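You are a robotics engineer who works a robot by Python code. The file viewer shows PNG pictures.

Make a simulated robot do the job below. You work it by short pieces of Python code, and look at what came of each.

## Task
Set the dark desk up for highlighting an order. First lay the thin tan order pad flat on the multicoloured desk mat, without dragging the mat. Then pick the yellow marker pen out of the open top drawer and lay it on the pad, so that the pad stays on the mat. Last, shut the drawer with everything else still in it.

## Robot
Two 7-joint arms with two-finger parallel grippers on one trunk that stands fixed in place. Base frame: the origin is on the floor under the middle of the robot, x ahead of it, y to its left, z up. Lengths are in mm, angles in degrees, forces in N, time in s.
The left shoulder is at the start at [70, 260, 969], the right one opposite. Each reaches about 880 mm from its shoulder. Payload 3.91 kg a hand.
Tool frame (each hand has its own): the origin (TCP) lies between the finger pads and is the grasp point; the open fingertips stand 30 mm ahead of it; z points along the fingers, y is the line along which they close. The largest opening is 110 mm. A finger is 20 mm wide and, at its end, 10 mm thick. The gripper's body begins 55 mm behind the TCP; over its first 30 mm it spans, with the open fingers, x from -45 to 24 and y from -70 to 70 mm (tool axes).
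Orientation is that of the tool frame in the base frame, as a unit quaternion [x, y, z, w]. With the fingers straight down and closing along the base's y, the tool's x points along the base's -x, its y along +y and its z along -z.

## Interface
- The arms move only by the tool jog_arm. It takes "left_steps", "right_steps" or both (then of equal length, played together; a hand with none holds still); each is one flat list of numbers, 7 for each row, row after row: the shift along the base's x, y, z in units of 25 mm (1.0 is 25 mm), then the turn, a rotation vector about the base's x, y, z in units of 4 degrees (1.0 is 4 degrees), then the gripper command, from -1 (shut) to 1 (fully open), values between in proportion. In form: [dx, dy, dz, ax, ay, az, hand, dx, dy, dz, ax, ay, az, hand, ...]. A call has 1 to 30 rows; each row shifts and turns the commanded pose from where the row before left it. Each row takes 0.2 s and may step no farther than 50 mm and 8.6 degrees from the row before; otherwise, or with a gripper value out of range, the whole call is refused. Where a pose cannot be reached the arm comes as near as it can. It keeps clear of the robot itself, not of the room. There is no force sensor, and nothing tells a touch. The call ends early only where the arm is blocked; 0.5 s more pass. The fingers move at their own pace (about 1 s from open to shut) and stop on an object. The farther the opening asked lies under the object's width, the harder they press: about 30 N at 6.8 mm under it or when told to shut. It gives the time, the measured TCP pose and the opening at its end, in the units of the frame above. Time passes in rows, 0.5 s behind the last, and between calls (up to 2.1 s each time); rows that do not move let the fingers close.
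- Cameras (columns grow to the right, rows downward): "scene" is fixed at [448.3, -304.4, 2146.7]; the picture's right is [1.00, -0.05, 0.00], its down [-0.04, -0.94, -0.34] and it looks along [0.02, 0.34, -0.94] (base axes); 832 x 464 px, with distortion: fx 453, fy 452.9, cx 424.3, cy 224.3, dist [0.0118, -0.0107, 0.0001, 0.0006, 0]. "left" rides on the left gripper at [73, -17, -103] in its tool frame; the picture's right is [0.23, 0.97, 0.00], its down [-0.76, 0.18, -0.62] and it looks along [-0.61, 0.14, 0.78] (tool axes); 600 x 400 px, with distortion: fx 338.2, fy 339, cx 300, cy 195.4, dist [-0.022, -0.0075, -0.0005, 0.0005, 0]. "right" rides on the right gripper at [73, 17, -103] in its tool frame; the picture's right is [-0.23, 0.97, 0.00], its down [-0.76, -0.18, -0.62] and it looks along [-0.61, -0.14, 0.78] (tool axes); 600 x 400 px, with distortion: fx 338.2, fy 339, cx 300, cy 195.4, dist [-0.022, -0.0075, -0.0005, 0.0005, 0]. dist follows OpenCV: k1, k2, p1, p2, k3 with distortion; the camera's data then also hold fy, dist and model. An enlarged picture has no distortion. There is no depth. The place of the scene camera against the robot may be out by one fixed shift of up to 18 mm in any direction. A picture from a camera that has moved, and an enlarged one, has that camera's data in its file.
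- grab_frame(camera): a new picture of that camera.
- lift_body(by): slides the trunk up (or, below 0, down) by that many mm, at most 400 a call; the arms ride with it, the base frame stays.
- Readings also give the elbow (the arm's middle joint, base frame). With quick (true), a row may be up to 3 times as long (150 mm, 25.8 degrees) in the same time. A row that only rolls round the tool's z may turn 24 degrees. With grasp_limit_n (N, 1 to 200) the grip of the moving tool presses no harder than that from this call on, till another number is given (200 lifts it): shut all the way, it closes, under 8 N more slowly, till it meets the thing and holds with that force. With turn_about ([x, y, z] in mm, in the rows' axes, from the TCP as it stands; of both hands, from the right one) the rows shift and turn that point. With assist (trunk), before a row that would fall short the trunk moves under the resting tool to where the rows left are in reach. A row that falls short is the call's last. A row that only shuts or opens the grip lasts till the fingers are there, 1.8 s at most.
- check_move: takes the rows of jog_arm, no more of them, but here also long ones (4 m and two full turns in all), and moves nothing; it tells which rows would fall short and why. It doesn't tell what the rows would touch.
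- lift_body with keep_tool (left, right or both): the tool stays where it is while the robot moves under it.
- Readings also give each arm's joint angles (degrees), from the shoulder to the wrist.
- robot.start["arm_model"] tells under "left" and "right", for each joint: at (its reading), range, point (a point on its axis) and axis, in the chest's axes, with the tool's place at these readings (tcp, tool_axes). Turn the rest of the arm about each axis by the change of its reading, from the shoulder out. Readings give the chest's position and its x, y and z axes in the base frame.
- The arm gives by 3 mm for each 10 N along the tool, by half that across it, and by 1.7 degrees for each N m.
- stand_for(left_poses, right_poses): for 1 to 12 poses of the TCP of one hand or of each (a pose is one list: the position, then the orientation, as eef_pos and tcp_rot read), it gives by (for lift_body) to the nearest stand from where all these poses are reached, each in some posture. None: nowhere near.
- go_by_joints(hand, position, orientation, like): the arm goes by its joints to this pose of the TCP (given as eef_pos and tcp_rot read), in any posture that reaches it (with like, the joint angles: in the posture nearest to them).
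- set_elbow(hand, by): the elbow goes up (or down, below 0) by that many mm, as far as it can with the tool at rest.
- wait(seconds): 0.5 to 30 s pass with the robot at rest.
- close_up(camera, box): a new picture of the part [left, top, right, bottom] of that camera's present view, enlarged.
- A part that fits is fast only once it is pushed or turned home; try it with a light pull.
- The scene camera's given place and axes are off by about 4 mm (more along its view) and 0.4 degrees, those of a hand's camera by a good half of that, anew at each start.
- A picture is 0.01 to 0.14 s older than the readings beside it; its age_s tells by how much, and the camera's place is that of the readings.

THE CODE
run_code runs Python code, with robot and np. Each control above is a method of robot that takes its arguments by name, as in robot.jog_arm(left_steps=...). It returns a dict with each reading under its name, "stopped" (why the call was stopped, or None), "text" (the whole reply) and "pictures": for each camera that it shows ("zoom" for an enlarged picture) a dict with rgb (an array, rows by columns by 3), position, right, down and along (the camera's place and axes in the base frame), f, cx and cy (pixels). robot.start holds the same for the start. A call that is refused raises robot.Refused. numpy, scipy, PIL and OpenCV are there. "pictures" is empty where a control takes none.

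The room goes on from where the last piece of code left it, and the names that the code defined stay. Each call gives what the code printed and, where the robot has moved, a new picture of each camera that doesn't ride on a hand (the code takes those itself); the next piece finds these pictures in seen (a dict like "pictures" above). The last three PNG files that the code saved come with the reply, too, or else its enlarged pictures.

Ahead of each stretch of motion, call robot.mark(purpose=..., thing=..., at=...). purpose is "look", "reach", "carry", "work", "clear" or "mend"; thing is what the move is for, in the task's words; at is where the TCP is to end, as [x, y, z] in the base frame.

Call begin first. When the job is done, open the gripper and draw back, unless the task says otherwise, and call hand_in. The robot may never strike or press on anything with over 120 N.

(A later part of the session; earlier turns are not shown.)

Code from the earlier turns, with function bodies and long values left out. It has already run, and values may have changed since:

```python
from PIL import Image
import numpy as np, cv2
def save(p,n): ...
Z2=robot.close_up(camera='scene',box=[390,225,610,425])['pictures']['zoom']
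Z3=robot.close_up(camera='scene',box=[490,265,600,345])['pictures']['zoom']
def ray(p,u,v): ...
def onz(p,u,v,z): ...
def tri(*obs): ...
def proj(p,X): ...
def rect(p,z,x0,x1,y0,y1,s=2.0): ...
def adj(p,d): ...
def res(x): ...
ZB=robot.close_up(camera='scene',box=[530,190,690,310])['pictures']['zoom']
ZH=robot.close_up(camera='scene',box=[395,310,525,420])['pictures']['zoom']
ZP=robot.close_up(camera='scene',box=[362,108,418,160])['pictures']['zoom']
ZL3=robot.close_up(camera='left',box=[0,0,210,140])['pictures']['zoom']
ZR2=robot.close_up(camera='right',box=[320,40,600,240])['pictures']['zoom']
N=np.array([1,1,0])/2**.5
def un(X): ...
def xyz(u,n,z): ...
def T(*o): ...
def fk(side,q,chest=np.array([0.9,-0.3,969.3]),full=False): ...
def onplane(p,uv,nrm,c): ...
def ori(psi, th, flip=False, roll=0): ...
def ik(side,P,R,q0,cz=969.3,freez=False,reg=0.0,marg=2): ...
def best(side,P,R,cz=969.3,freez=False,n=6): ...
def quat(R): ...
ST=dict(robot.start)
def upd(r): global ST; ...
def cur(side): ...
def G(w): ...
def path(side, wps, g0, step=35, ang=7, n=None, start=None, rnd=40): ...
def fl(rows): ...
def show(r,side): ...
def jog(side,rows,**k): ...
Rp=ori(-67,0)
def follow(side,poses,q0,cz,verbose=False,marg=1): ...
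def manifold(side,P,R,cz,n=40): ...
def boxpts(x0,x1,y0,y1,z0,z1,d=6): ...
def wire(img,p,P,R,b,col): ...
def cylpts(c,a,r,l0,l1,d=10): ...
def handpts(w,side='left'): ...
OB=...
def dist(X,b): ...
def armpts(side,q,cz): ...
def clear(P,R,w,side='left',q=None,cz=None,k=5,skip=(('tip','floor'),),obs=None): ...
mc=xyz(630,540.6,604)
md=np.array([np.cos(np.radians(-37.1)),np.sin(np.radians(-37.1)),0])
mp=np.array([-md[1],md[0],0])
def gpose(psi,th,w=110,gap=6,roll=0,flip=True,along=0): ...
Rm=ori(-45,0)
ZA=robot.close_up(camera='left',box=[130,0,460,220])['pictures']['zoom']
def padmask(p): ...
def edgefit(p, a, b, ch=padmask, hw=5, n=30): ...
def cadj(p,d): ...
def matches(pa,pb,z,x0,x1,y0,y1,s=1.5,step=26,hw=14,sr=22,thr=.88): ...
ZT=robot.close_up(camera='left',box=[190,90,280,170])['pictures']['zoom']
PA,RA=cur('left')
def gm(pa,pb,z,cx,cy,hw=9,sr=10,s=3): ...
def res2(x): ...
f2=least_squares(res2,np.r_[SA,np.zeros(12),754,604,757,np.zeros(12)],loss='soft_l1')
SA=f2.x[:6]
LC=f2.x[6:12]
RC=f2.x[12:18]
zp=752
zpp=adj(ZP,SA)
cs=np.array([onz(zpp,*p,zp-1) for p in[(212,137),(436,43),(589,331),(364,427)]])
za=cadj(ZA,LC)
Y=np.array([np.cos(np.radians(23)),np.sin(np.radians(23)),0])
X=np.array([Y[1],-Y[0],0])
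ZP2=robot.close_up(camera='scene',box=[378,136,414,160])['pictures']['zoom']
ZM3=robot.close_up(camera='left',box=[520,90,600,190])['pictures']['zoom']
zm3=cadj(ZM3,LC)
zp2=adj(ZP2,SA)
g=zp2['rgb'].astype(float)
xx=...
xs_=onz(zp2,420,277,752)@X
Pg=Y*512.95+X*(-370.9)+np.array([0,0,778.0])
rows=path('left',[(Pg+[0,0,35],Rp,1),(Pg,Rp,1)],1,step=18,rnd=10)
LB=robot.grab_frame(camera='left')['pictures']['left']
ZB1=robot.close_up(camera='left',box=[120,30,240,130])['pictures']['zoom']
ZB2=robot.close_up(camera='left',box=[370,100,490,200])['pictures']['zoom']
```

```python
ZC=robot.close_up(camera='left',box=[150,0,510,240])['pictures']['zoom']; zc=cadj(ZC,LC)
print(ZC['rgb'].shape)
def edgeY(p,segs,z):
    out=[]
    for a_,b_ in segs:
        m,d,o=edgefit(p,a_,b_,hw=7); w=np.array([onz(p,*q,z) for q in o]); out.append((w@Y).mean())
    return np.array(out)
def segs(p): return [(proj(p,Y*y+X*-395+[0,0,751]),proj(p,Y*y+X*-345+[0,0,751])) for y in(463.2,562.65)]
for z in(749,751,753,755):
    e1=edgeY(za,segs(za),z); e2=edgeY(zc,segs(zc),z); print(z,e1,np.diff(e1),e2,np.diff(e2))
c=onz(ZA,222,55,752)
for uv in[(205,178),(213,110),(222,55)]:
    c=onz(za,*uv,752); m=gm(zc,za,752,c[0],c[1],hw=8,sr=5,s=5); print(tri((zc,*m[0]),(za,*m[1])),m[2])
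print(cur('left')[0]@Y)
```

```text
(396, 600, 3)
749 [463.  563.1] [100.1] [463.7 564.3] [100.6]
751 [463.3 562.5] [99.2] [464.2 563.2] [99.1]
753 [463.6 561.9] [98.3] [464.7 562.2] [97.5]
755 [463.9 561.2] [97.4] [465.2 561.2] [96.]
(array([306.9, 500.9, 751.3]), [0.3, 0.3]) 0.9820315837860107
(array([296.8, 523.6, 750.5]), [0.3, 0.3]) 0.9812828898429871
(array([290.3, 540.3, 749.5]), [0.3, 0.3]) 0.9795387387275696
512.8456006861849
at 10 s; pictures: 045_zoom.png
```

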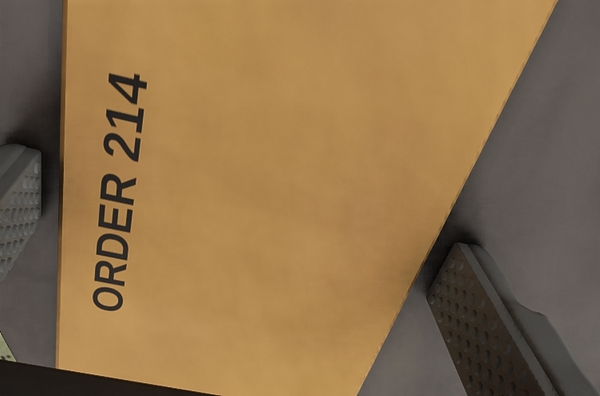

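```python
b1,b2=cadj(ZB1,LC),cadj(ZB2,LC)
gray=lambda p:p['rgb'].astype('f4').mean(2)
m1,d1,o1=edgefit(b1,(272,250),(272,380),ch=gray,hw=4); m2,d2,o2=edgefit(b2,(281,192),(215,310),ch=gray,hw=4)
print(m1,m2)
for z in(746,748,749,750,751):
    y1=onz(b1,*m1,z)@Y;y2=onz(b2,*m2,z)@Y; print(z,round(y1,2),round(y2,2),round(y2-y1,2),(y1+y2)/2)
print(np.linalg.norm(onz(b2,287,181,749.7)-onz(b2,209,318,749.7)))
Image.fromarray(np.hstack([np.clip(ZB1['rgb'][150:,100:400]*2.5,0,255),np.clip(ZB2['rgb'][150:,100:400]*2.5,0,255)]).astype('u1')).resize((1200,492),Image.BICUBIC).save('t.png')
```

```text
[271.7 315. ] [245.5 249.6]
746 457.9 571.55 113.65 514.7222666302373
748 458.48 570.45 111.98 514.4651360813634
749 458.77 569.9 111.14 514.3365708069265
750 459.06 569.36 110.3 514.2080055324897
751 459.35 568.81 109.46 514.0794402580527
19.791954405901535
at 10 s; pictures: t.png
```

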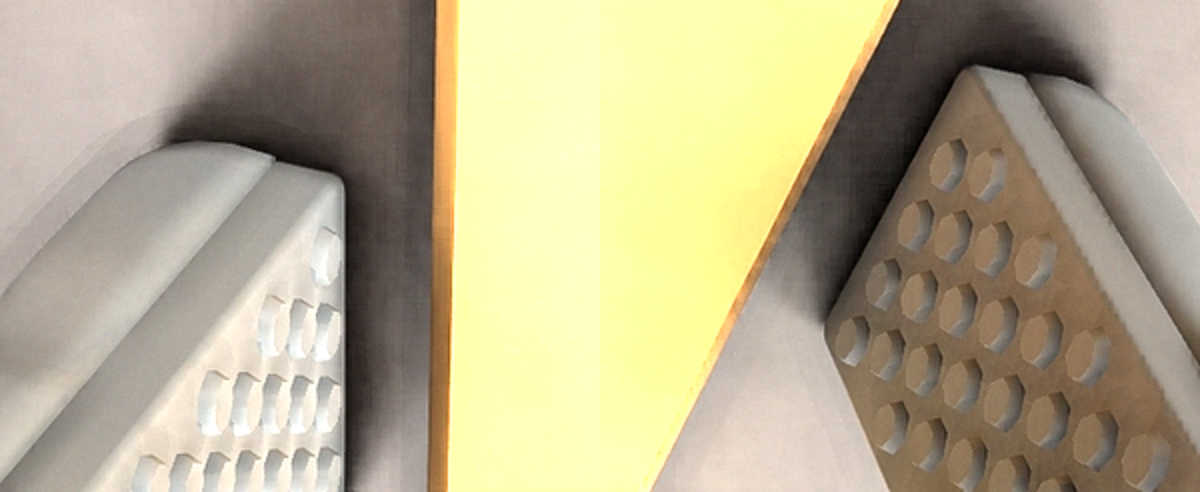

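```python
print(ST['chest axes'])
d=(Y*0.3+np.array([0,0,-1.5]))/25
r=jog('left',[list(d)+[0,0,0,1],[0,0,0,0,0,0,1]])
print(ST['chest axes'])
```

```text
[[1.0, 0.0, 0.0], [0.0, 1.0, 0.0002], [0.0, -0.0002, 1.0]]
stopped None | P [326.8 542.4 779.7] z [0.0, 0.0, -1.0] y [0.92, 0.392, 0.0] w 109.7 q [110.3, 84.3, -133.8, 114.3, -67.5, -7.6, 50.8] el [132.9, 634.2, 1138.3] chest [-0.9, -0.3, 1137.4]
[[1.0, 0.0001, 0.0004], [-0.0001, 1.0, 0.0005], [-0.0004, -0.0005, 1.0]]
at 11 s; pictures: scene
```

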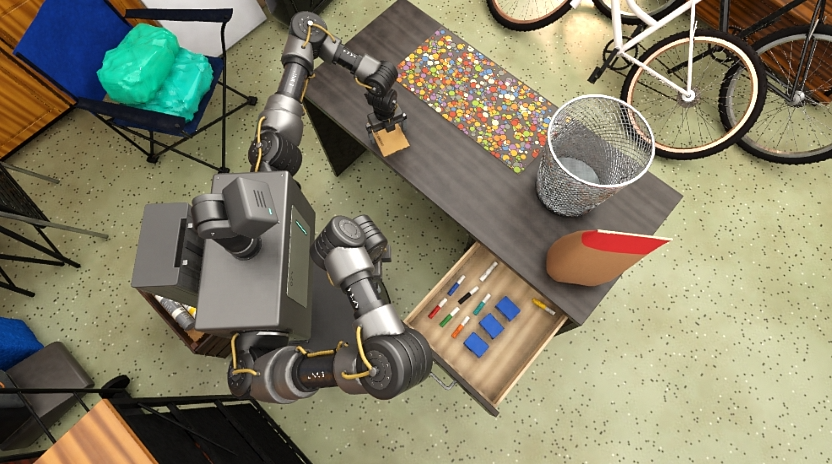

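```python
r=jog('left',[[0,0,0.6/25,0,0,0,G(90)],[0,0,0,0,0,0,-1]],grasp_limit_n=15)
LB2=robot.grab_frame(camera='left')['pictures']['left']; save(LB2,'lb.png')
```

```text
stopped None | P [327.  542.2 779.7] z [0.0, 0.0, -1.0] y [0.92, 0.392, 0.0] w 99.3 q [110.3, 84.3, -133.7, 114.5, -67.6, -7.7, 51.0] el [132.9, 634.2, 1138.3] chest [-0.6, 0.1, 1137.3]
at 12 s; pictures: scene, lb.png
```

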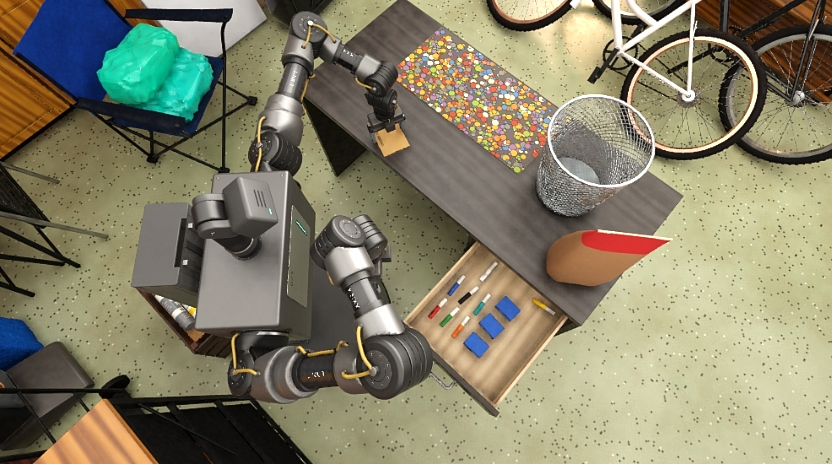

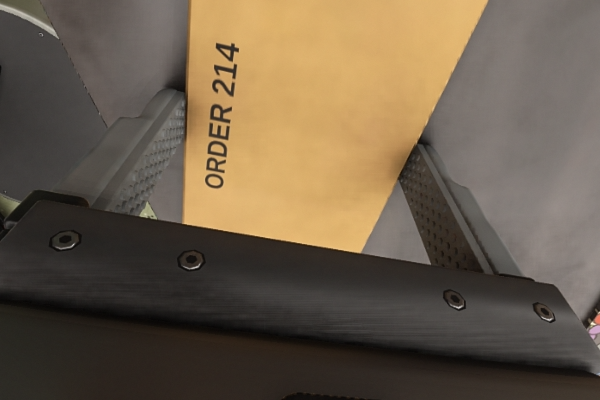

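```python
Pm=xyz(-125,872,783)
robot.mark(purpose='carry',thing='tan order pad',at=[float(v) for v in Pm])
P,R=cur('left')
rows=path('left',[(P+[3,3,30],Rp,-1)],-1,step=12)
r=jog('left',rows)
LB3=robot.grab_frame(camera='left')['pictures']['left']
Image.fromarray(np.hstack([LB2['rgb'],LB3['rgb']])).save('lb.png')
for nn in(868,872,878,884):
    rows=path('left',[(xyz(-125,nn,808),Rm,-1),(xyz(-125,nn,783),Rm,-1)],-1,step=28,rnd=15)
    print(nn,len(rows),robot.check_move(left_steps=fl(rows))['text'])
```

```text
stopped None | P [328.8 544.8 809.5] z [0.0, 0.0, -1.0] y [0.92, 0.392, 0.0] w 99.3 q [114.7, 86.1, -129.6, 116.0, -75.8, -5.0, 51.8] el [122.0, 634.1, 1135.3] chest [0.4, -0.6, 1131.5]
868 12 every row is in reach
872 13 every row is in reach
878 13 left hand would fall short: row 12 (row 12: joint 3 at its end (1 is at the shoulder); short by 8.0 mm and 0.0 degrees; another posture of the arm reaches the last pose; with assist the robot looks for a place from which the rows are in reach)
884 13 left hand would fall short: row 11, 12 (row 11: joint 3 at its end (1 is at the shoulder); short by 5.0 mm and 0.0 degrees; another posture of the arm reaches the last pose; with assist the robot looks for a place from which the rows are in reach)
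at 13 s; pictures: scene, lb.png
```

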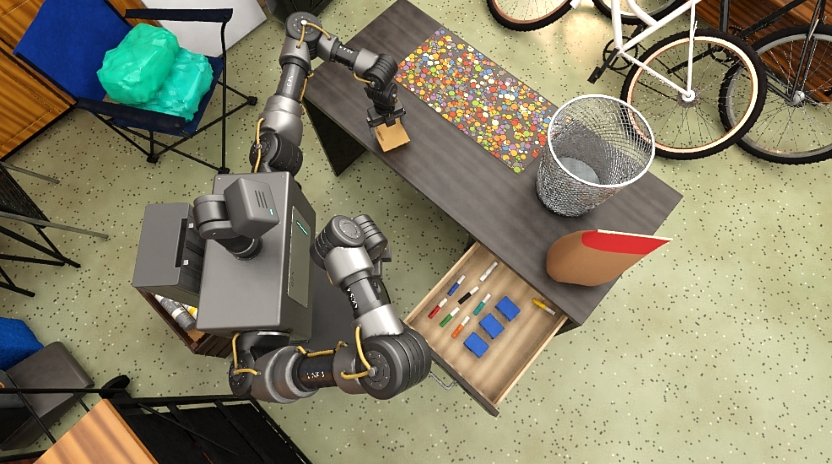

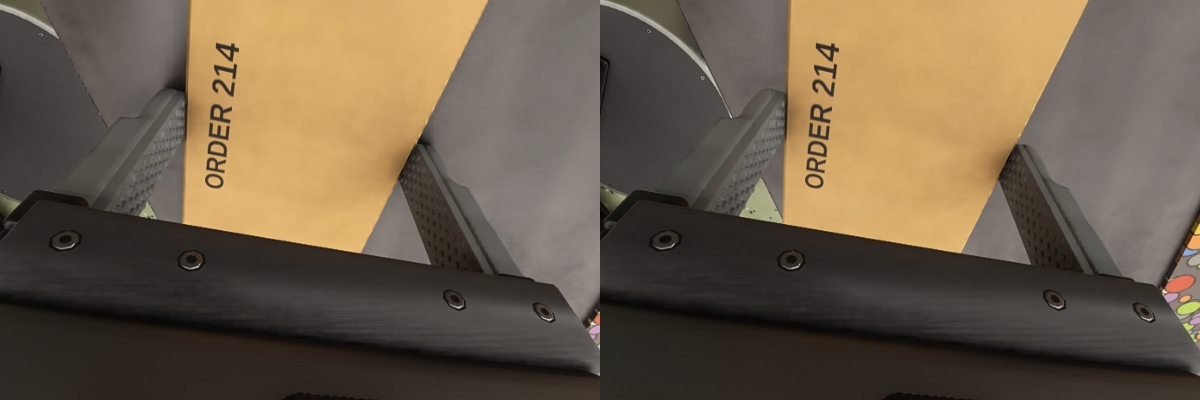

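```python
Pm=xyz(-125,870,783)
robot.mark(purpose='carry',thing='tan order pad',at=[float(v) for v in Pm])
rows=path('left',[(xyz(-125,866,808),Rm,-1),(xyz(-125,870,789),Rm,-1)],-1,step=26,rnd=15)
r=jog('left',rows)
LC1=robot.grab_frame(camera='left')['pictures']['left']; save(LC1,'lc.png')
H3=robot.close_up(camera='scene',box=[385,20,525,140])['pictures']['zoom']; save(H3,'h3.png')
print(un(cur('left')[0]))
```

```text
stopped None | P [527.6 704.1 787.9] z [0.003, 0.003, -1.0] y [0.707, 0.707, 0.004] w 99.3 q [84.1, 43.8, -142.1, 20.0, -57.2, 48.6, 38.5] el [350.5, 510.1, 1091.4] chest [-0.2, 1.0, 1141.5]
[-124.8  870.9  787.9]
at 16 s; pictures: scene, lc.png, h3.png
```

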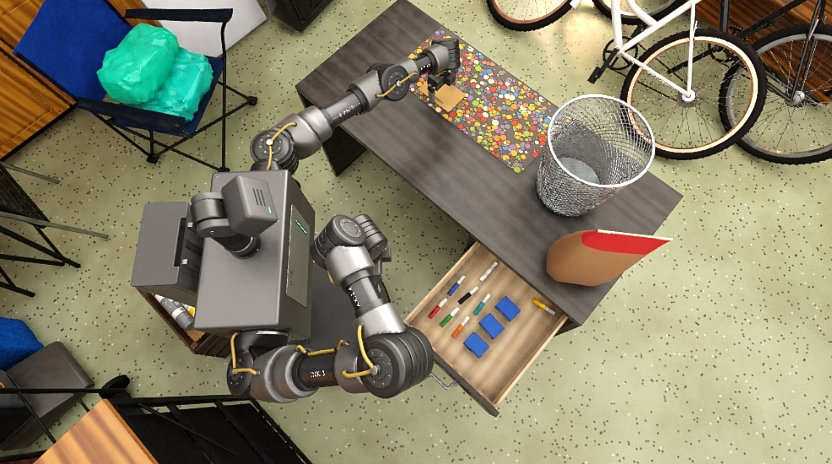

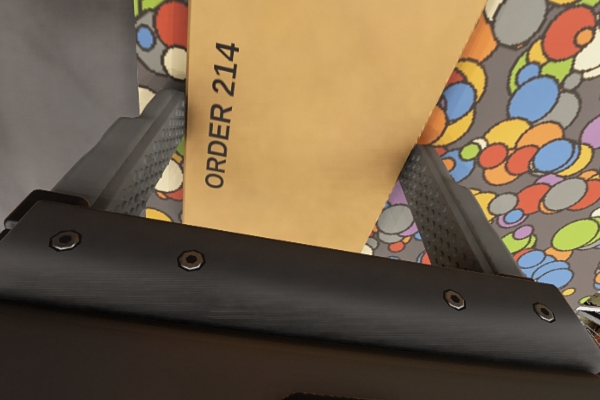

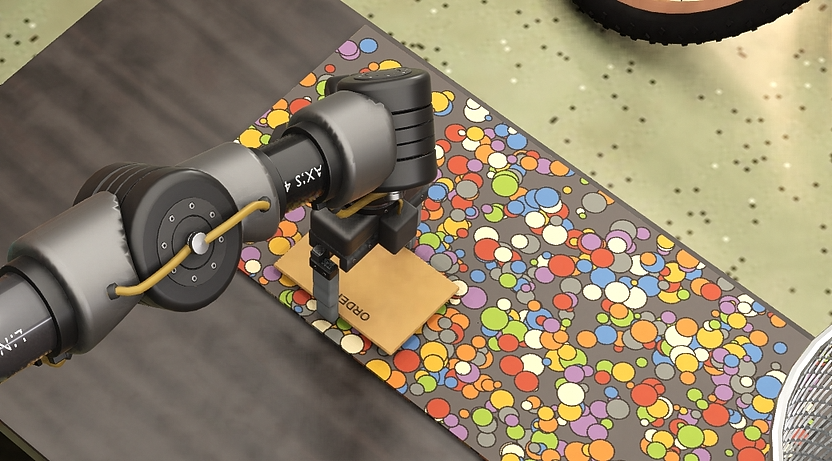

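```python
r=jog('left',[[0,0,-2.8/25,0,0,0,-1],[0,0,-1.8/25,0,0,0,-1],[0,0,0,0,0,0,-1]])
robot.mark(purpose='clear',thing='tan order pad',at=[float(v) for v in cur('left')[0]+[0,0,40]])
r=jog('left',[[0,0,0,0,0,0,1]])
LC2=robot.grab_frame(camera='left')['pictures']['left']; save(LC2,'lc.png')
```

```text
stopped None | P [527.7 704.  783.8] z [0.003, 0.003, -1.0] y [0.707, 0.707, 0.004] w 99.3 q [83.5, 43.6, -142.9, 19.6, -55.9, 49.6, 39.7] el [353.9, 506.2, 1082.8] chest [1.0, 0.4, 1141.9]
stopped None | P [527.7 703.  784.1] z [0.003, 0.001, -1.0] y [0.707, 0.707, 0.003] w 110.0 q [83.4, 43.5, -143.1, 19.6, -55.7, 49.7, 39.8] el [353.5, 507.1, 1086.3] chest [1.1, 0.7, 1141.8]
at 17 s; pictures: scene, lc.png
```

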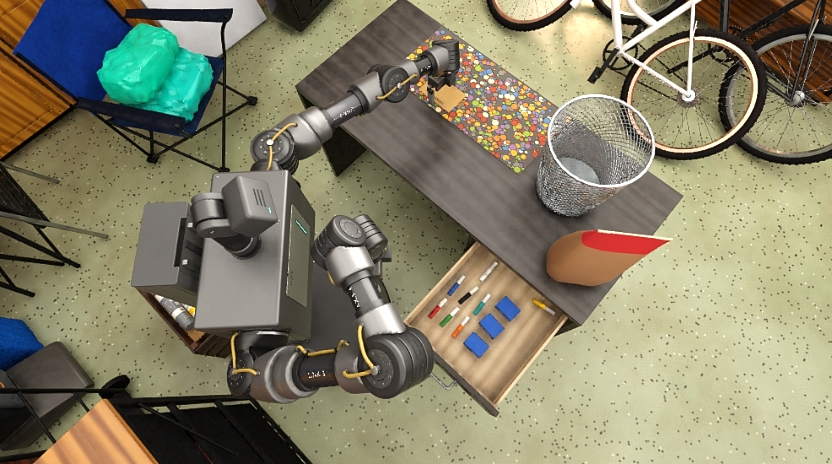

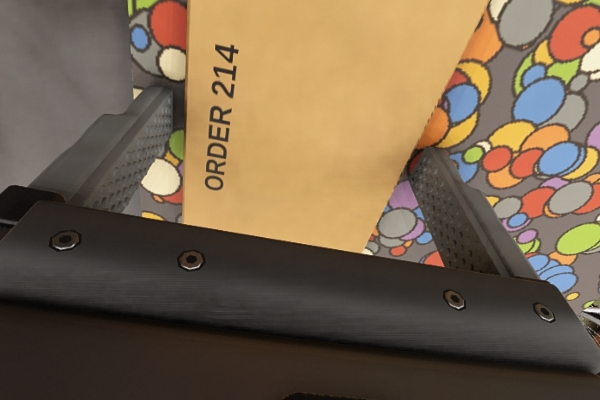

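```python
z2,z3,zh,zb=[adj(z,SA) for z in (Z2,Z3,ZH,ZB)]
print('marker',[un(onz(z3,*p,603)) for p in[(345,199),(416,245),(469,279)]])
print('wall',[un(onz(z3,*p,697)) for p in[(538,296),(548,306),(405,455),(418,460)]],'edge',un(onz(z3,208,0,750)),un(onz(z3,625,348,750)))
print('box1',[un(onz(z3,*p,621)) for p in[(192,179),(276,262),(218,323),(134,238)]])
print('box2',[un(onz(z3,*p,621)) for p in[(101,278),(181,368),(121,426),(38,334)]])
OB['top']=(-600,742,531,1105,727,750)
qr0=np.array(ST['right_joint angles']); print(qr0,ST['right_eef_pos'])
def hookpose(psi,th,w,flip,roll=0,back=24,u0=0):
    R=ori(psi,th,flip,roll); c=mc+md*u0+mp*back
    P=c-R[:,2]*30; low=(P+handpts(w)['tip']@R.T)[:,2].min(); P[2]+=599.5-low
    return P,R
res_=[]
for psi in(25,35,45,53):
  for th in(33,38,43,48):
    P,R=hookpose(psi,th,25,False)
    o=[]
    for cz in(790,850):
        x,e=ik('right',P,R,[88,5,-90,45,-55,-15,100],cz,reg=0.003); o.append(round(float(e),1))
    print(psi,th,o,x[:7],clear(P,R,25,'right',x[:7],850,k=4))
```

```text
marker [array([592.8, 534.9, 603. ]), array([640.5, 541.4, 603. ]), array([675.5, 546.4, 603. ])]
wall [array([699.7, 536.6, 697. ]), array([707. , 535.9, 697. ]), array([697.3, 419.7, 697. ]), array([704.1, 422.3, 697. ])] edge [462.3 529.2 750. ] [743.1 529.1 750. ]
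box1 [array([518.1, 478.7, 621. ]), array([584.8, 473.6, 621. ]), array([581.8, 423.5, 621. ]), array([514.9, 428.9, 621. ])]
box2 [array([515.4, 398.1, 621. ]), array([582.1, 389.3, 621. ]), array([577.2, 341. , 621. ]), array([508.9, 348.9, 621. ])]
[ 124.5    5.   -74.4  123.5  -83.6   38.2 -144.4] [316.7, -24.2, 1112.2]
25 33 [3.7, 4.3] [  91.9  -13.1 -145.    14.2  -29.7   38.   132.2] [(-10.5, 'side', 'top'), (1.6, 'neck', 'top'), (1.8, 'side', 'frame'), (6.1, 'rail', 'frame')]
25 38 [0.0, 0.0] [  91.5   -9.  -117.9   18.1  -41.7   19.   110. ] [(-4.0, 'side', 'top'), (9.1, 'neck', 'top'), (10.6, 'side', 'frame'), (13.3, 'rail', 'frame')]
25 43 [0.0, 0.0] [ 87.5   0.4 -90.   32.3 -45.   -5.7  94.1] [(2.9, 'cam', 'box1'), (3.9, 'side', 'top'), (10.0, 'cam', 'box2'), (18.6, 'neck', 'top')]
25 48 [0.0, 0.0] [ 85.3   5.9 -88.7  43.8 -39.4 -12.   95.7] [(-9.4, 'cam', 'box1'), (0.6, 'cam', 'box2'), (13.5, 'side', 'top'), (16.9, 'cam', 'floor')]
35 33 [5.8, 6.9] [  91.3  -11.1 -145.    13.5  -24.2   43.1  125.3] [(-7.3, 'side', 'top'), (3.7, 'neck', 'top'), (7.2, 'side', 'frame'), (10.0, 'rail', 'top')]
35 38 [0.0, 0.0] [  91.7   -7.8 -128.4   18.   -32.1   31.5  111.2] [(0.1, 'side', 'top'), (11.7, 'neck', 'top'), (15.7, 'cam', 'box1'), (16.5, 'side', 'frame')]
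35 43 [0.0, 0.0] [ 88.6  -0.8 -96.6  25.7 -42.7   9.5  87.6] [(4.8, 'cam', 'box1'), (8.7, 'cam', 'box2'), (9.1, 'side', 'top'), (21.2, 'rail', 'rwall')]
35 48 [0.0, 0.0] [ 85.7   6.  -89.8  38.5 -38.5   0.3  86.5] [(-1.5, 'cam', 'box2'), (-0.6, 'cam', 'box1'), (16.9, 'cam', 'floor'), (18.4, 'side', 'top')]
45 33 [12.0, 13.4] [  90.7   -9.3 -145.    12.7  -18.9   48.1  118.9] [(-3.0, 'side', 'top'), (3.7, 'neck', 'top'), (12.4, 'side', 'frame'), (13.3, 'rail', 'rwall')]
45 38 [0.0, 1.0] [  89.1   -8.3 -145.    11.5  -12.5   47.   121.9] [(4.3, 'side', 'top'), (12.7, 'neck', 'top'), (13.3, 'rail', 'rwall'), (17.0, 'cam', 'box2')]
45 43 [0.0, 0.0] [  90.    -3.5 -119.2   19.5  -29.7   32.6   96.7] [(5.3, 'cam', 'box2'), (11.5, 'cam', 'box1'), (13.0, 'side', 'top'), (13.3, 'rail', 'rwall')]
45 48 [0.0, 0.0] [ 86.6   1.7 -94.1  24.7 -38.8  17.7  76.8] [(-1.5, 'cam', 'box2'), (4.6, 'cam', 'box1'), (13.3, 'rail', 'rwall'), (16.9, 'cam', 'floor')]
53 33 [19.4, 21.1] [  90.2   -8.1 -145.    12.1  -14.9   52.1  114. ] [(-7.2, 'side', 'top'), (2.1, 'rail', 'rwall'), (3.6, 'neck', 'top'), (8.3, 'side', 'frame')]
53 38 [7.7, 10.6] [  88.5   -6.8 -145.    10.9   -7.6   51.3  117.9] [(0.1, 'side', 'top'), (1.1, 'rail', 'rwall'), (11.9, 'neck', 'top'), (17.6, 'side', 'frame')]
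53 43 [0.0, 2.1] [  86.9   -5.4 -144.7   10.4   -0.1   49.5  121.6] [(0.2, 'rail', 'rwall'), (9.8, 'side', 'top'), (16.0, 'cam', 'box2'), (18.2, 'elb', 'panel')]
53 48 [0.0, 0.0] [  87.9   -1.7 -121.1   17.6  -19.8   40.3   94.8] [(-0.6, 'rail', 'rwall'), (8.1, 'j6', 'rwall'), (15.6, 'cam', 'box2'), (16.9, 'cam', 'floor')]
at 17 s; pictures: none, as the robot has not moved
```

```python
def campts(side):
    sg=-1 if side=='left' else 1
    c=np.array([73,17*sg,-103.]); B=np.array([[-.2283*sg,.9736,0],[-.7608,-.1786*sg,-.624],[-.6075,-.1423*sg,.7815]]).T
    return np.r_[c+boxpts(-19,19,-17,17,-28,2,5)@B.T,boxpts(30,75,17*sg-15,17*sg+15,-118,-140)]
_hp=handpts
def handpts(w,side='left'):
    d=_hp(w,side); d['cam']=campts(side); h=w/2
    d['fing']=np.r_[boxpts(-11,11,h,h+15,3,-40),boxpts(-11,11,-h-15,-h,3,-40),boxpts(-13,13,h-8,h+16,-40,-55),boxpts(-13,13,-h-16,-h+8,-40,-55)]
    return d
OB['rwall']=(698,706,175,900,590,697); OB['floor']=(330,700,175,900,580,595);OB['box2']=(508,583,340,399,596,622);OB['box1']=(514,586,423,481,596,622);OB['top']=(-600,743,530,1105,727,750)
mr=xyz(675.5,546.4,603); ml=xyz(592.8,534.9,603)
def endpose(psi,th,w,gap=4.5):
    R=ori(psi,th); P=mr+R[:,1]*(w/2-gap)-R[:,0]*6-R[:,2]*26
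    low=(P+handpts(w)['tip']@R.T)[:,2].min(); P[2]+=597-low
    return P,R
for psi in(38,42,45):
  for th in(38,42,46,50):
    P,R=endpose(psi,th,104); o=[]
    for cz in(850,890,930,970):
        x,e=ik('right',P,R,[88,5,-90,45,-55,-15,100],cz,reg=0.003); o.append(round(float(e),1))
        if cz==890: xx=x
    print(psi,th,o,xx[:7],clear(P,R,104,'right',xx[:7],890,k=5))
print('left place')
ql=np.array(ST['left_joint angles'])
for cz in(850,900,950):
  for psi in(0,25,45):
    o=[]
    for th in(10,20,30,40,50):
        R=ori(psi,th); P=xyz(-125,870,765)-R[:,2]*22
        x,e=ik('left',P,R,ql,cz,reg=0.003); x2,e2=ik('left',P+[0,0,50],R,x[:7],cz,reg=0.003); o.append(round(float(max(e,e2)),1))
    print(cz,psi,o,x[:7])
```

```text
38 38 [0.0, 0.0, 3.2, 12.0] [  87.2   -7.7 -135.8   15.8  -22.6   35.2  115.5] [(3.2, 'fing', 'rwall'), (5.3, 'side', 'top'), (6.3, 'tip', 'rwall'), (17.1, 'neck', 'top'), (17.3, 'rail', 'rwall')]
38 42 [0.0, 0.0, 0.0, 4.4] [  86.    -3.2 -109.8   20.3  -34.8   20.5   92.7] [(3.5, 'fing', 'rwall'), (6.3, 'tip', 'rwall'), (13.0, 'side', 'top'), (16.0, 'cam', 'box1'), (18.0, 'rail', 'rwall')]
38 46 [0.0, 0.0, 0.0, 0.0] [ 83.1   2.7 -93.   29.1 -37.    7.8  81.7] [(3.7, 'fing', 'rwall'), (6.4, 'tip', 'rwall'), (7.6, 'cam', 'box1'), (7.8, 'cam', 'box2'), (18.6, 'rail', 'rwall')]
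38 50 [0.0, 0.0, 0.0, 0.0] [ 80.5   7.  -88.2  37.1 -33.5   2.5  79.8] [(-2.2, 'cam', 'box2'), (2.4, 'cam', 'box1'), (4.0, 'fing', 'rwall'), (6.5, 'tip', 'rwall'), (18.6, 'fing', 'floor')]
42 38 [0.0, 0.0, 4.0, 12.8] [  86.9   -7.  -137.5   15.3  -19.4   38.7  114.5] [(3.1, 'fing', 'rwall'), (7.2, 'tip', 'rwall'), (9.7, 'side', 'top'), (15.4, 'rail', 'rwall'), (20.4, 'neck', 'top')]
42 42 [0.0, 0.0, 0.0, 5.9] [  86.3   -2.8 -114.1   20.   -32.    26.    93. ] [(3.2, 'fing', 'rwall'), (7.3, 'tip', 'rwall'), (15.7, 'rail', 'rwall'), (17.2, 'side', 'top'), (18.2, 'cam', 'box1')]
42 46 [0.0, 0.0, 0.0, 0.3] [ 83.5   2.3 -95.6  26.7 -36.5  13.9  79.6] [(3.3, 'fing', 'rwall'), (7.3, 'tip', 'rwall'), (9.3, 'cam', 'box2'), (11.3, 'cam', 'box1'), (16.0, 'rail', 'rwall')]
42 50 [0.0, 0.0, 0.0, 0.0] [ 81.1   6.9 -90.   34.8 -33.5   8.2  77.5] [(-0.9, 'cam', 'box2'), (3.4, 'fing', 'rwall'), (7.3, 'tip', 'rwall'), (9.2, 'cam', 'box1'), (16.2, 'rail', 'rwall')]
45 38 [0.0, 0.0, 5.1, 14.0] [  86.5   -6.6 -140.2   14.4  -15.4   41.9  115.5] [(2.0, 'fing', 'rwall'), (8.0, 'tip', 'rwall'), (12.7, 'side', 'top'), (14.0, 'rail', 'rwall'), (22.6, 'neck', 'top')]
45 42 [0.0, 0.0, 0.0, 7.6] [  86.4   -2.7 -118.    19.5  -29.1   30.5   94.1] [(2.0, 'fing', 'rwall'), (8.0, 'tip', 'rwall'), (14.0, 'rail', 'rwall'), (20.1, 'side', 'top'), (20.6, 'cam', 'box2')]
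45 46 [0.0, 0.0, 0.0, 2.5] [ 83.8   1.5 -97.8  23.6 -36.3  19.1  77.7] [(2.0, 'fing', 'rwall'), (8.0, 'tip', 'rwall'), (10.9, 'cam', 'box2'), (14.0, 'rail', 'rwall'), (15.3, 'cam', 'box1')]
45 50 [0.0, 0.0, 0.0, 0.0] [ 81.4   6.4 -91.1  32.2 -33.8  12.8  75.2] [(2.0, 'fing', 'rwall'), (2.5, 'cam', 'box2'), (8.0, 'tip', 'rwall'), (14.0, 'rail', 'rwall'), (14.4, 'cam', 'box1')]
left place
850 0 [39.7, 1.1, 0.0, 0.0, 0.0] [ 124.8   90.2 -101.4   82.8  -63.6    3.3   83.3]
850 25 [35.6, 0.0, 0.0, 0.0, 0.0] [ 125.4   88.3 -103.3   95.7  -67.4  -21.5  114. ]
850 45 [38.8, 1.0, 0.0, 0.0, 0.0] [ 129.6   79.4 -112.6   97.3  -78.2  -34.   143.8]
900 0 [15.3, 0.0, 0.0, 0.0, 0.0] [ 76.2  92.9 -66.1  86.1 -50.4   5.1  85.7]
900 25 [10.2, 0.0, 0.0, 0.0, 0.0] [ 119.3   90.7 -106.6   97.9  -57.8  -23.   113. ]
900 45 [12.8, 0.0, 0.0, 0.0, 0.0] [ 122.3   81.7 -113.1   99.3  -70.6  -37.1  143.2]
950 0 [0.0, 0.0, 0.0, 0.0, 0.0] [  9.8  70.   26.9  80.6 -72.7 -12.5  67.5]
950 25 [0.0, 0.0, 0.0, 0.0, 0.0] [  5.1  73.5  19.7  96.1 -65.6 -33.3 100.3]
950 45 [0.0, 0.0, 0.0, 0.0, 0.0] [ 115.3   82.8 -115.2  100.   -61.   -39.7  141.7]
at 17 s; pictures: none, as the robot has not moved
```

```python
from scipy.spatial import cKDTree
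def allpts(side,P,R,w,q=None,cz=None):
    d={n:P+v@R.T for n,v in handpts(w,side).items()}
    if q is not None: d.update(armpts(side,q,cz))
    return d
def handgap(A,B,k=3):
    out=[]
    for n,v in A.items():
        t=cKDTree(v)
        for m,w in B.items(): out.append((round(float(t.query(w)[0].min()),1),n,m))
    return sorted(out)[:k]
CZ=910
mR=np.array([6,0,26.]); mL=np.array([0,0,20.])
for H in([620,100,830],[660,60,830],[680,90,830],[640,140,830]):
  H=np.array(H,float)
  for psr,thr,thl in((60,75,28),(75,75,28),(75,85,28),(75,75,35)):
    RR=ori(psr,thr);RL=ori(psr-90,thl); PR=H-RR@mR; PL=H-RL@mL
    xr,er=ik('right',PR,RR,[85,20,-90,70,-30,10,90],CZ,reg=0.003)
    xl,el=ik('left',PL,RL,[120,30,-120,70,-70,20,90],CZ,reg=0.003); xl2,el2=ik('left',PL+[-15,15,55],RL,xl[:7],CZ,reg=0.003)
    print(H,psr,thr,thl,round(er,1),round(el,1),round(el2,1),xr[:7].round(),xl[:7].round(),handgap(allpts('left',PL,RL,45,xl[:7],CZ),allpts('right',PR,RR,84,xr[:7],CZ),2),clear(PR,RR,84,'right',xr[:7],CZ,1))
```

```text
[620. 100. 830.] 60 75 28 0.0 0.0 0.0 [ 86.  22. -83. 102. -21. -20.  93.] [ 119.   22. -103.   96.  -65.    7.  138.] [(13.5, 'fing', 'fing'), (15.3, 'rail', 'rail')] [(75.2, 'tip', 'top')]
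[620. 100. 830.] 75 75 28 0.0 0.0 0.0 [ 86.  22. -83.  92. -21.   4.  86.] [ 120.   18. -103.   96.  -71.    3.  155.] [(13.5, 'fing', 'fing'), (15.3, 'rail', 'rail')] [(75.1, 'tip', 'top')]
[620. 100. 830.] 75 85 28 0.0 0.0 0.0 [ 79.  24. -81.  93. -11.   5.  80.] [ 120.   18. -103.   96.  -71.    3.  155.] [(16.8, 'fing', 'fing'), (17.7, 'fing', 'tip')] [(75.7, 'tip', 'top')]
[620. 100. 830.] 75 75 35 0.0 0.0 0.0 [ 86.  22. -83.  92. -21.   4.  86.] [ 118.   21. -101.  103.  -70.   -7.  158.] [(8.0, 'fing', 'fing'), (12.0, 'fing', 'tip')] [(75.1, 'tip', 'top')]
[660.  60. 830.] 60 75 28 0.0 0.0 0.0 [ 86.  26. -83.  96. -20. -11.  90.] [ 117.   14. -102.   82.  -66.    8.  132.] [(13.5, 'fing', 'fing'), (15.3, 'rail', 'rail')] [(75.2, 'tip', 'top')]
[660.  60. 830.] 75 75 28 0.0 0.0 0.0 [ 87.  25. -83.  85. -21.  13.  83.] [ 116.   10. -100.   81.  -73.    3.  147.] [(13.5, 'fing', 'fing'), (15.3, 'rail', 'rail')] [(75.1, 'tip', 'top')]
[660.  60. 830.] 75 85 28 0.0 0.0 0.0 [ 80.  26. -81.  86. -12.  14.  79.] [ 116.   10. -100.   81.  -73.    3.  147.] [(16.8, 'fing', 'fing'), (17.7, 'fing', 'tip')] [(75.7, 'tip', 'top')]
[660.  60. 830.] 75 75 35 0.0 0.0 0.0 [ 87.  25. -83.  85. -21.  13.  83.] [ 117.   13. -102.   89.  -68.   -5.  153.] [(8.0, 'fing', 'fing'), (12.0, 'fing', 'tip')] [(75.1, 'tip', 'top')]
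[680.  90. 830.] 60 75 28 0.0 0.0 0.0 [ 87.  20. -84.  89. -20.  -9.  89.] [ 116.   16. -104.   78.  -65.   10.  127.] [(13.5, 'fing', 'fing'), (15.3, 'rail', 'rail')] [(73.7, 'fing', 'bag')]
[680.  90. 830.] 75 75 28 0.0 0.0 0.0 [ 88.  19. -84.  77. -21.  15.  82.] [ 116.   13. -102.   78.  -72.    4.  142.] [(13.5, 'fing', 'fing'), (15.3, 'rail', 'rail')] [(67.1, 'fing', 'bag')]
[680.  90. 830.] 75 85 28 0.0 0.0 0.0 [ 81.  20. -81.  78. -12.  16.  79.] [ 116.   13. -102.   78.  -72.    4.  142.] [(16.8, 'fing', 'fing'), (17.7, 'fing', 'tip')] [(67.1, 'fing', 'bag')]
[680.  90. 830.] 75 75 35 0.0 0.0 0.0 [ 88.  19. -84.  77. -21.  15.  82.] [ 116.   16. -103.   87.  -66.   -4.  147.] [(8.0, 'fing', 'fing'), (12.0, 'fing', 'tip')] [(67.1, 'fing', 'bag')]
[640. 140. 830.] 60 75 28 0.0 0.0 0.0 [ 87.  16. -84.  94. -20. -18.  92.] [ 119.   26. -104.   93.  -65.    8.  131.] [(13.5, 'fing', 'fing'), (15.3, 'rail', 'rail')] [(75.1, 'tip', 'top')]
[640. 140. 830.] 75 75 28 0.0 0.0 0.0 [ 87.  16. -84.  84. -20.   6.  85.] [ 118.   23. -102.   93.  -72.    3.  147.] [(13.5, 'fing', 'fing'), (15.3, 'rail', 'rail')] [(75.1, 'tip', 'top')]
[640. 140. 830.] 75 85 28 0.0 0.0 0.0 [ 80.  17. -82.  85. -11.   6.  79.] [ 118.   23. -102.   93.  -72.    3.  147.] [(16.8, 'fing', 'fing'), (17.7, 'fing', 'tip')] [(72.5, 'rail', 'top')]
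[640. 140. 830.] 75 75 35 0.0 0.0 0.0 [ 87.  16. -84.  84. -20.   6.  85.] [ 117.   26. -101.  100.  -69.   -6.  151.] [(8.0, 'fing', 'fing'), (12.0, 'fing', 'tip')] [(75.1, 'tip', 'top')]
at 17 s; pictures: none, as the robot has not moved
```

```python
PE,RE=endpose(42,43,104,gap=3.5); print(un(PE))
Ppre=PE+xyz(-12,-105,120)
cz=ST['chest position'][2]; print(cz)
rowsR=path('right',[(Ppre+[0,0,cz-CZ],RE,G(104))],1,step=35)
e,qs=follow('right',path.poses,ST['right_joint angles'],cz); print(e.round(0)); print(qs[::2])
print(robot.check_move(right_steps=fl(rowsR))['text'])
print(manifold('right',PE,RE,CZ,30))
```

```text
[626.4 535.6 625.8]
1141.8
[  0.   0.   0.   0.   0.   0.  23.  48.  73.  98. 123. 147. 171. 196.
 214. 220.]
[[ 124.8    5.6  -75.9  123.2  -83.    37.2 -146.2]
 [ 123.1    9.3  -81.8  121.6  -83.    28.4 -158.8]
 [ 133.7   12.3 -106.1  119.6  -60.7   21.5 -171. ]
 [ 151.6   -3.4 -146.   117.9  -15.    16.1 -171. ]
 [ 146.5   -4.8 -146.   115.9  -18.8    5.1 -171. ]
 [ 140.8   -6.2 -146.   113.9  -23.5   -6.9 -171. ]
 [ 134.5   -7.2 -146.   111.7  -29.3  -19.5 -171. ]
 [ 128.7   -7.7 -146.   109.3  -34.8  -30.5 -171. ]]
right hand would fall short: row 7, 8, 9, 10, 11, 12, 13, 14, 15, 16 (row 7: joint 3, 7 at its end (1 is at the shoulder); short by 21.0 mm and 3.0 degrees; another posture of the arm reaches the last pose; with assist the robot looks for a place from which the rows are in reach)
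[[  74.5   -5.6   -2.8    7.2  -32.5  -39.5   -5.   441.6 -221.8  839.2]
 [  67.2   -7.8    7.9   22.3  -27.2  -52.   -14.   428.6 -213.4  792.8]
 [  64.3  -13.8   21.9   30.3   -8.9  -60.4  -38.1  416.8 -181.9  775.5]
 [  79.1  -13.8   62.2    7.4   32.5  -39.6  -93.   440.6 -197.   853.6]]
at 17 s; pictures: scene
```

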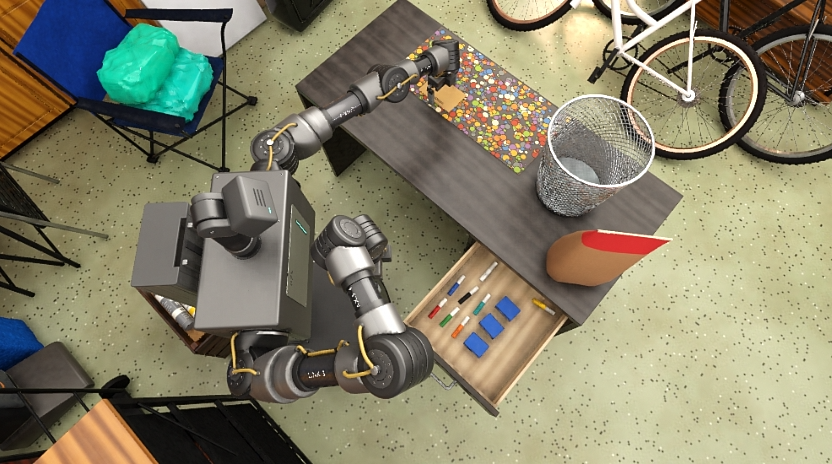

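```python
H=np.array([665,135,835.]); RRh=ori(50,82); RLh=ori(-40,25); PLh=H-RLh@mL; PRh=H-RRh@mR
P,R=cur('left')
W=np.array([600,300,900.])
rowsL=path('left',[(P+[-4,-4,45],R,1),(W,RLh,G(50))],1,step=36,rnd=25); pl=list(path.poses)
e,qs=follow('left',pl,ST['left_joint angles'],cz); print(e.round(0),qs[-1]); print([np.round(un(p[0]),0).tolist() for p in pl[:5]])
e2,qs2=follow('left',[(W,RLh)]*8,qs[-1],np.linspace(cz,CZ,8)); print(e2.round(0),qs2[-1])
RLp=ori(5,25); PLp=xyz(-125,870,766)-RLp@mL
path('left',[(PLh-RLh[:,2]*60,RLh,0),(PLh,RLh,0),(PLh-RLh[:,2]*20,RLh,0),(PLp+[0,0,50],RLp,0),(PLp,RLp,0)],0,start=(W,RLh),rnd=1)
e3,qs3=follow('left',path.poses,qs2[-1],CZ); print(e3.round(0),qs3[-1],min(clear(*path.poses[i],40,'left',qs3[i],CZ,1,skip=[(n,'top') for n in('tip','fing')]) for i in range(len(qs3))))
print(robot.check_move(left_steps=fl(rowsL))['text'])
xq,e=ik('right',Ppre,RE,[88,8,-92,55,-45,0,85],CZ,reg=0.003); print(xq,e)
qa=np.array(ST['right_joint angles'])
for t in np.linspace(0,1,7):
    q=qa+(xq[:7]-qa)*t; p,Rr=fk('right',q,np.array([.9,-.3,cz])); print(p,clear(p,Rr,104,'right',q,cz,1))
print(clear(Ppre,RE,104,'right',xq[:7],CZ))
```

```text
[0. 0. 0. 0. 0. 0. 0. 0. 0. 0. 0. 0. 0. 0. 0.] [  98.8   49.  -104.7   99.2  -56.6   -0.1  100.7]
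[[-124.0, 869.0, 793.0], [-122.0, 865.0, 817.0], [-104.0, 851.0, 833.0], [-75.0, 831.0, 839.0], [-46.0, 812.0, 846.0]]
[0. 0. 0. 0. 0. 0. 0. 0.] [123.3  43.3 -99.7  89.4 -78.   20.8 101.2]
[0. 0. 0. 0. 0. 0. 0. 0. 0. 0. 0. 0. 0. 0. 0. 0. 0. 0. 0. 0. 0. 0. 0. 0.
 0. 0. 0.] [ 125.7   73.3 -116.5   65.3  -76.2    7.4   87. ] [(73.8, 'rail', 'top')]
every row is in reach
[ 92.2  26.3 -87.4  72.5 -51.1  -2.4  93.7 910. ] 0.00010789400778540978
[ 316.4  -24.6 1112. ] [(377.3, 'tip', 'panel')]
[ 363.1   11.2 1112.1] [(373.6, 'fing', 'bag')]
[ 427.3   31.9 1109.1] [(297.9, 'fing', 'bag')]
[ 505.3   31.6 1097.4] [(228.8, 'cam', 'bag')]
[ 589.9    5.7 1072.2] [(167.7, 'tip', 'bag')]
[ 671.3  -48.2 1031.7] [(76.2, 'tip', 'bag')]
[ 738.9 -129.9  977.6] [(118.4, 'tip', 'bag')]
[(29.0, 'tip', 'rwall'), (42.6, 'fing', 'rwall'), (68.4, 'tip', 'top'), (78.8, 'rail', 'rwall'), (85.8, 'fing', 'top')]
at 17 s; pictures: scene
```

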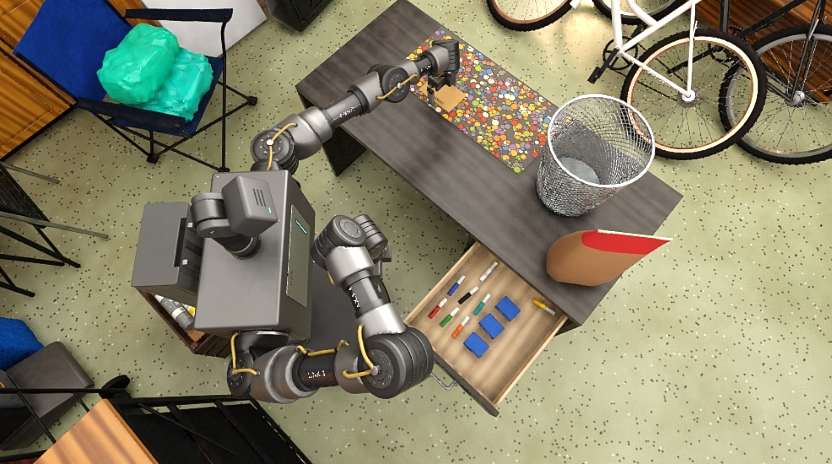

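```python
robot.mark(purpose='clear',thing='tan order pad',at=[float(v) for v in W])
r=jog('left',rowsL,grasp_limit_n=15)
H4=robot.close_up(camera='scene',box=[385,20,585,185])['pictures']['zoom']; save(H4,'h4.png')
```

```text
stopped None | P [598.5 301.4 899.1] z [0.317, -0.272, -0.909] y [0.645, 0.764, -0.004] w 54.0 q [91.2, 49.6, -91.4, 97.8, -64.9, -2.6, 97.7] el [339.2, 528.5, 1144.7] chest [-0.2, -0.3, 1139.2]
at 21 s; pictures: scene, h4.png
```

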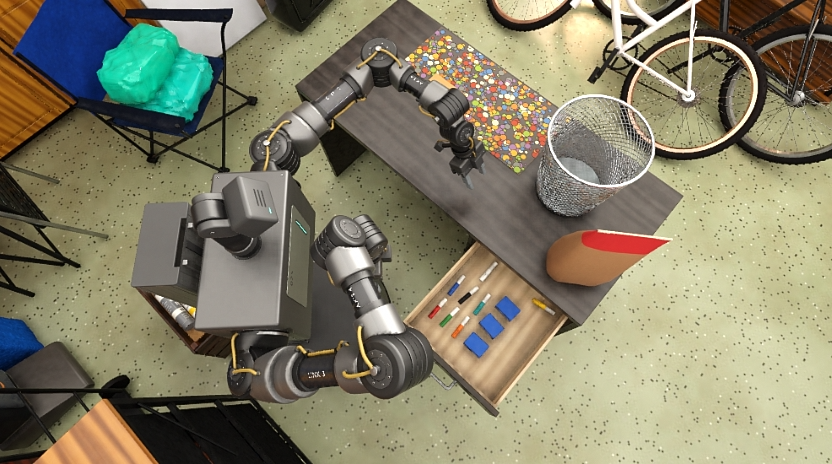

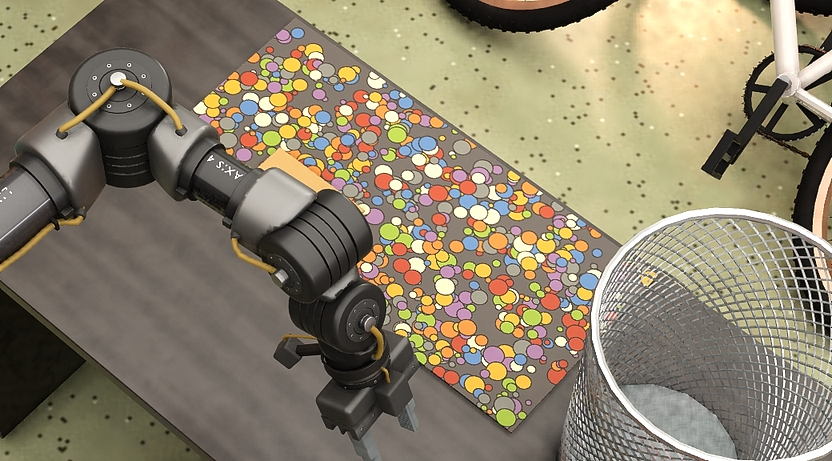

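```python
cz=ST['chest position'][2]
robot.mark(purpose='reach',thing='yellow marker pen',at=[float(v) for v in PE])
r=upd(robot.go_by_joints(hand='right',position=[float(v) for v in Ppre+[0,0,cz-CZ]],orientation=quat(RE),like=[float(v) for v in xq[:7]])); show(r,'right')
RA1=robot.grab_frame(camera='right')['pictures']['right']; save(RA1,'ra.png')
H5=robot.close_up(camera='scene',box=[440,220,640,370])['pictures']['zoom']; save(H5,'h5.png')
```

```text
stopped None | P [ 739.3 -129.2  974.5] z [0.507, 0.459, -0.729] y [-0.67, 0.743, 0.002] w 110.2 q [88.7, 26.1, -82.3, 71.6, -53.2, -4.8, 90.3] el [421.9, -399.2, 1144.5] chest [1.5, -0.1, 1150.4]
at 26 s; pictures: scene, ra.png, h5.png
```

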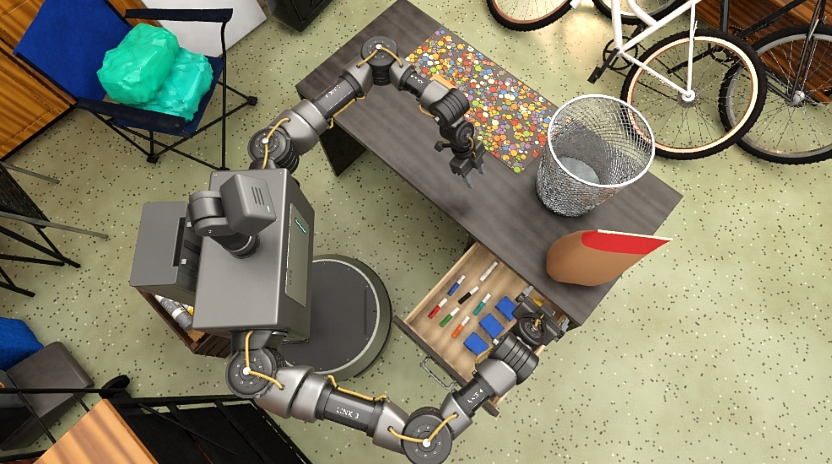

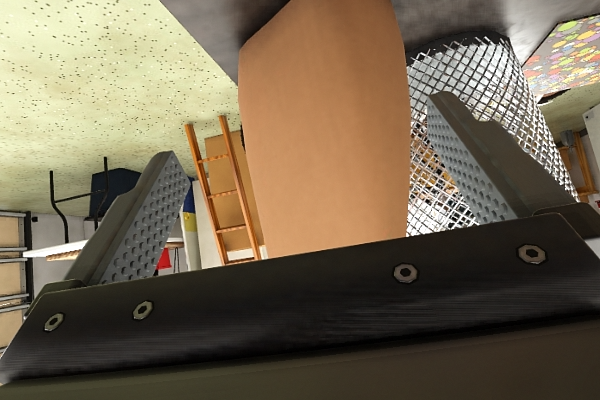

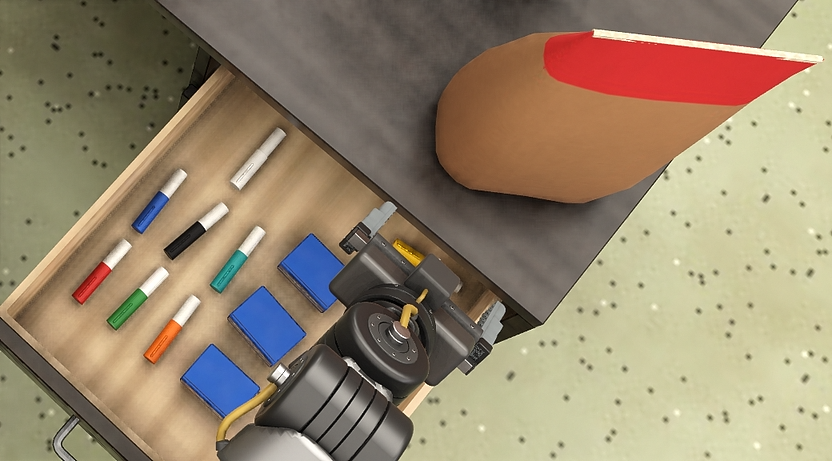

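```python
r=upd(robot.lift_body(by=-235,keep_tool='left')); show(r,'left'); show(r,'right')
RA2=robot.grab_frame(camera='right')['pictures']['right']; save(RA2,'ra.png')
print(un(cur('right')[0]))
```

```text
stopped None | P [598.3 300.2 900.6] z [0.317, -0.272, -0.909] y [0.645, 0.764, -0.004] w 50.0 q [117.7, 43.6, -90.5, 88.3, -84.0, 17.0, 99.3] el [332.4, 498.8, 1053.3] chest [-0.1, 0.2, 916.0]
stopped None | P [ 738.8 -129.5  739.9] z [0.507, 0.457, -0.731] y [-0.671, 0.741, -0.002] w 110.2 q [88.5, 26.2, -82.2, 71.8, -53.1, -5.1, 90.2] el [423.5, -400.3, 911.2] chest [-0.1, 0.2, 916.0]
[614.  430.8 739.9]
at 30 s; pictures: scene, ra.png
```

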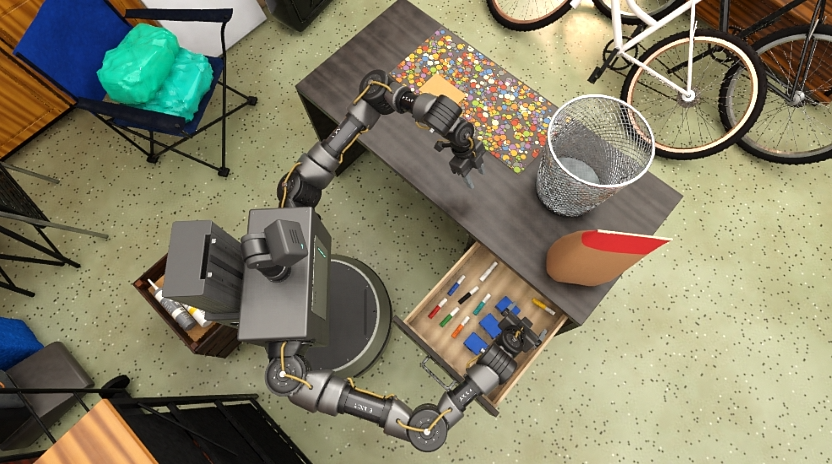

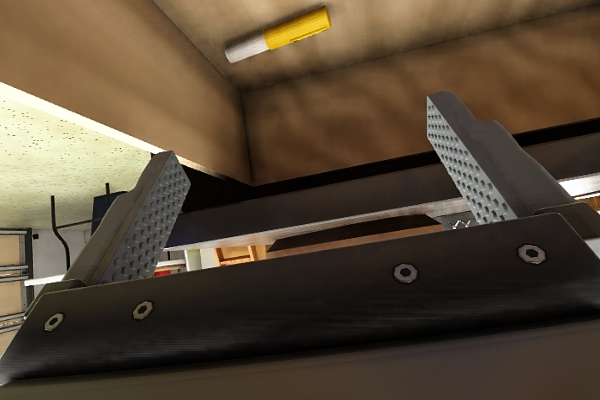

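```python
RZ1=robot.close_up(camera='right',box=[190,0,370,120])['pictures']['zoom']; 
RZ2=robot.close_up(camera='right',box=[0,0,420,280])['pictures']['zoom']
def bright(p,n,k=1.6): Image.fromarray((255*(p['rgb']/255.)**(1/k)).astype('u1')).save(n)
bright(RZ1,'rz1.png'); bright(RZ2,'rz2.png')
Z5=robot.close_up(camera='scene',box=[520,285,580,330])['pictures']['zoom']; bright(Z5,'z5.png',1.3)
```

```text
at 30 s; pictures: rz1.png, rz2.png, z5.png
```

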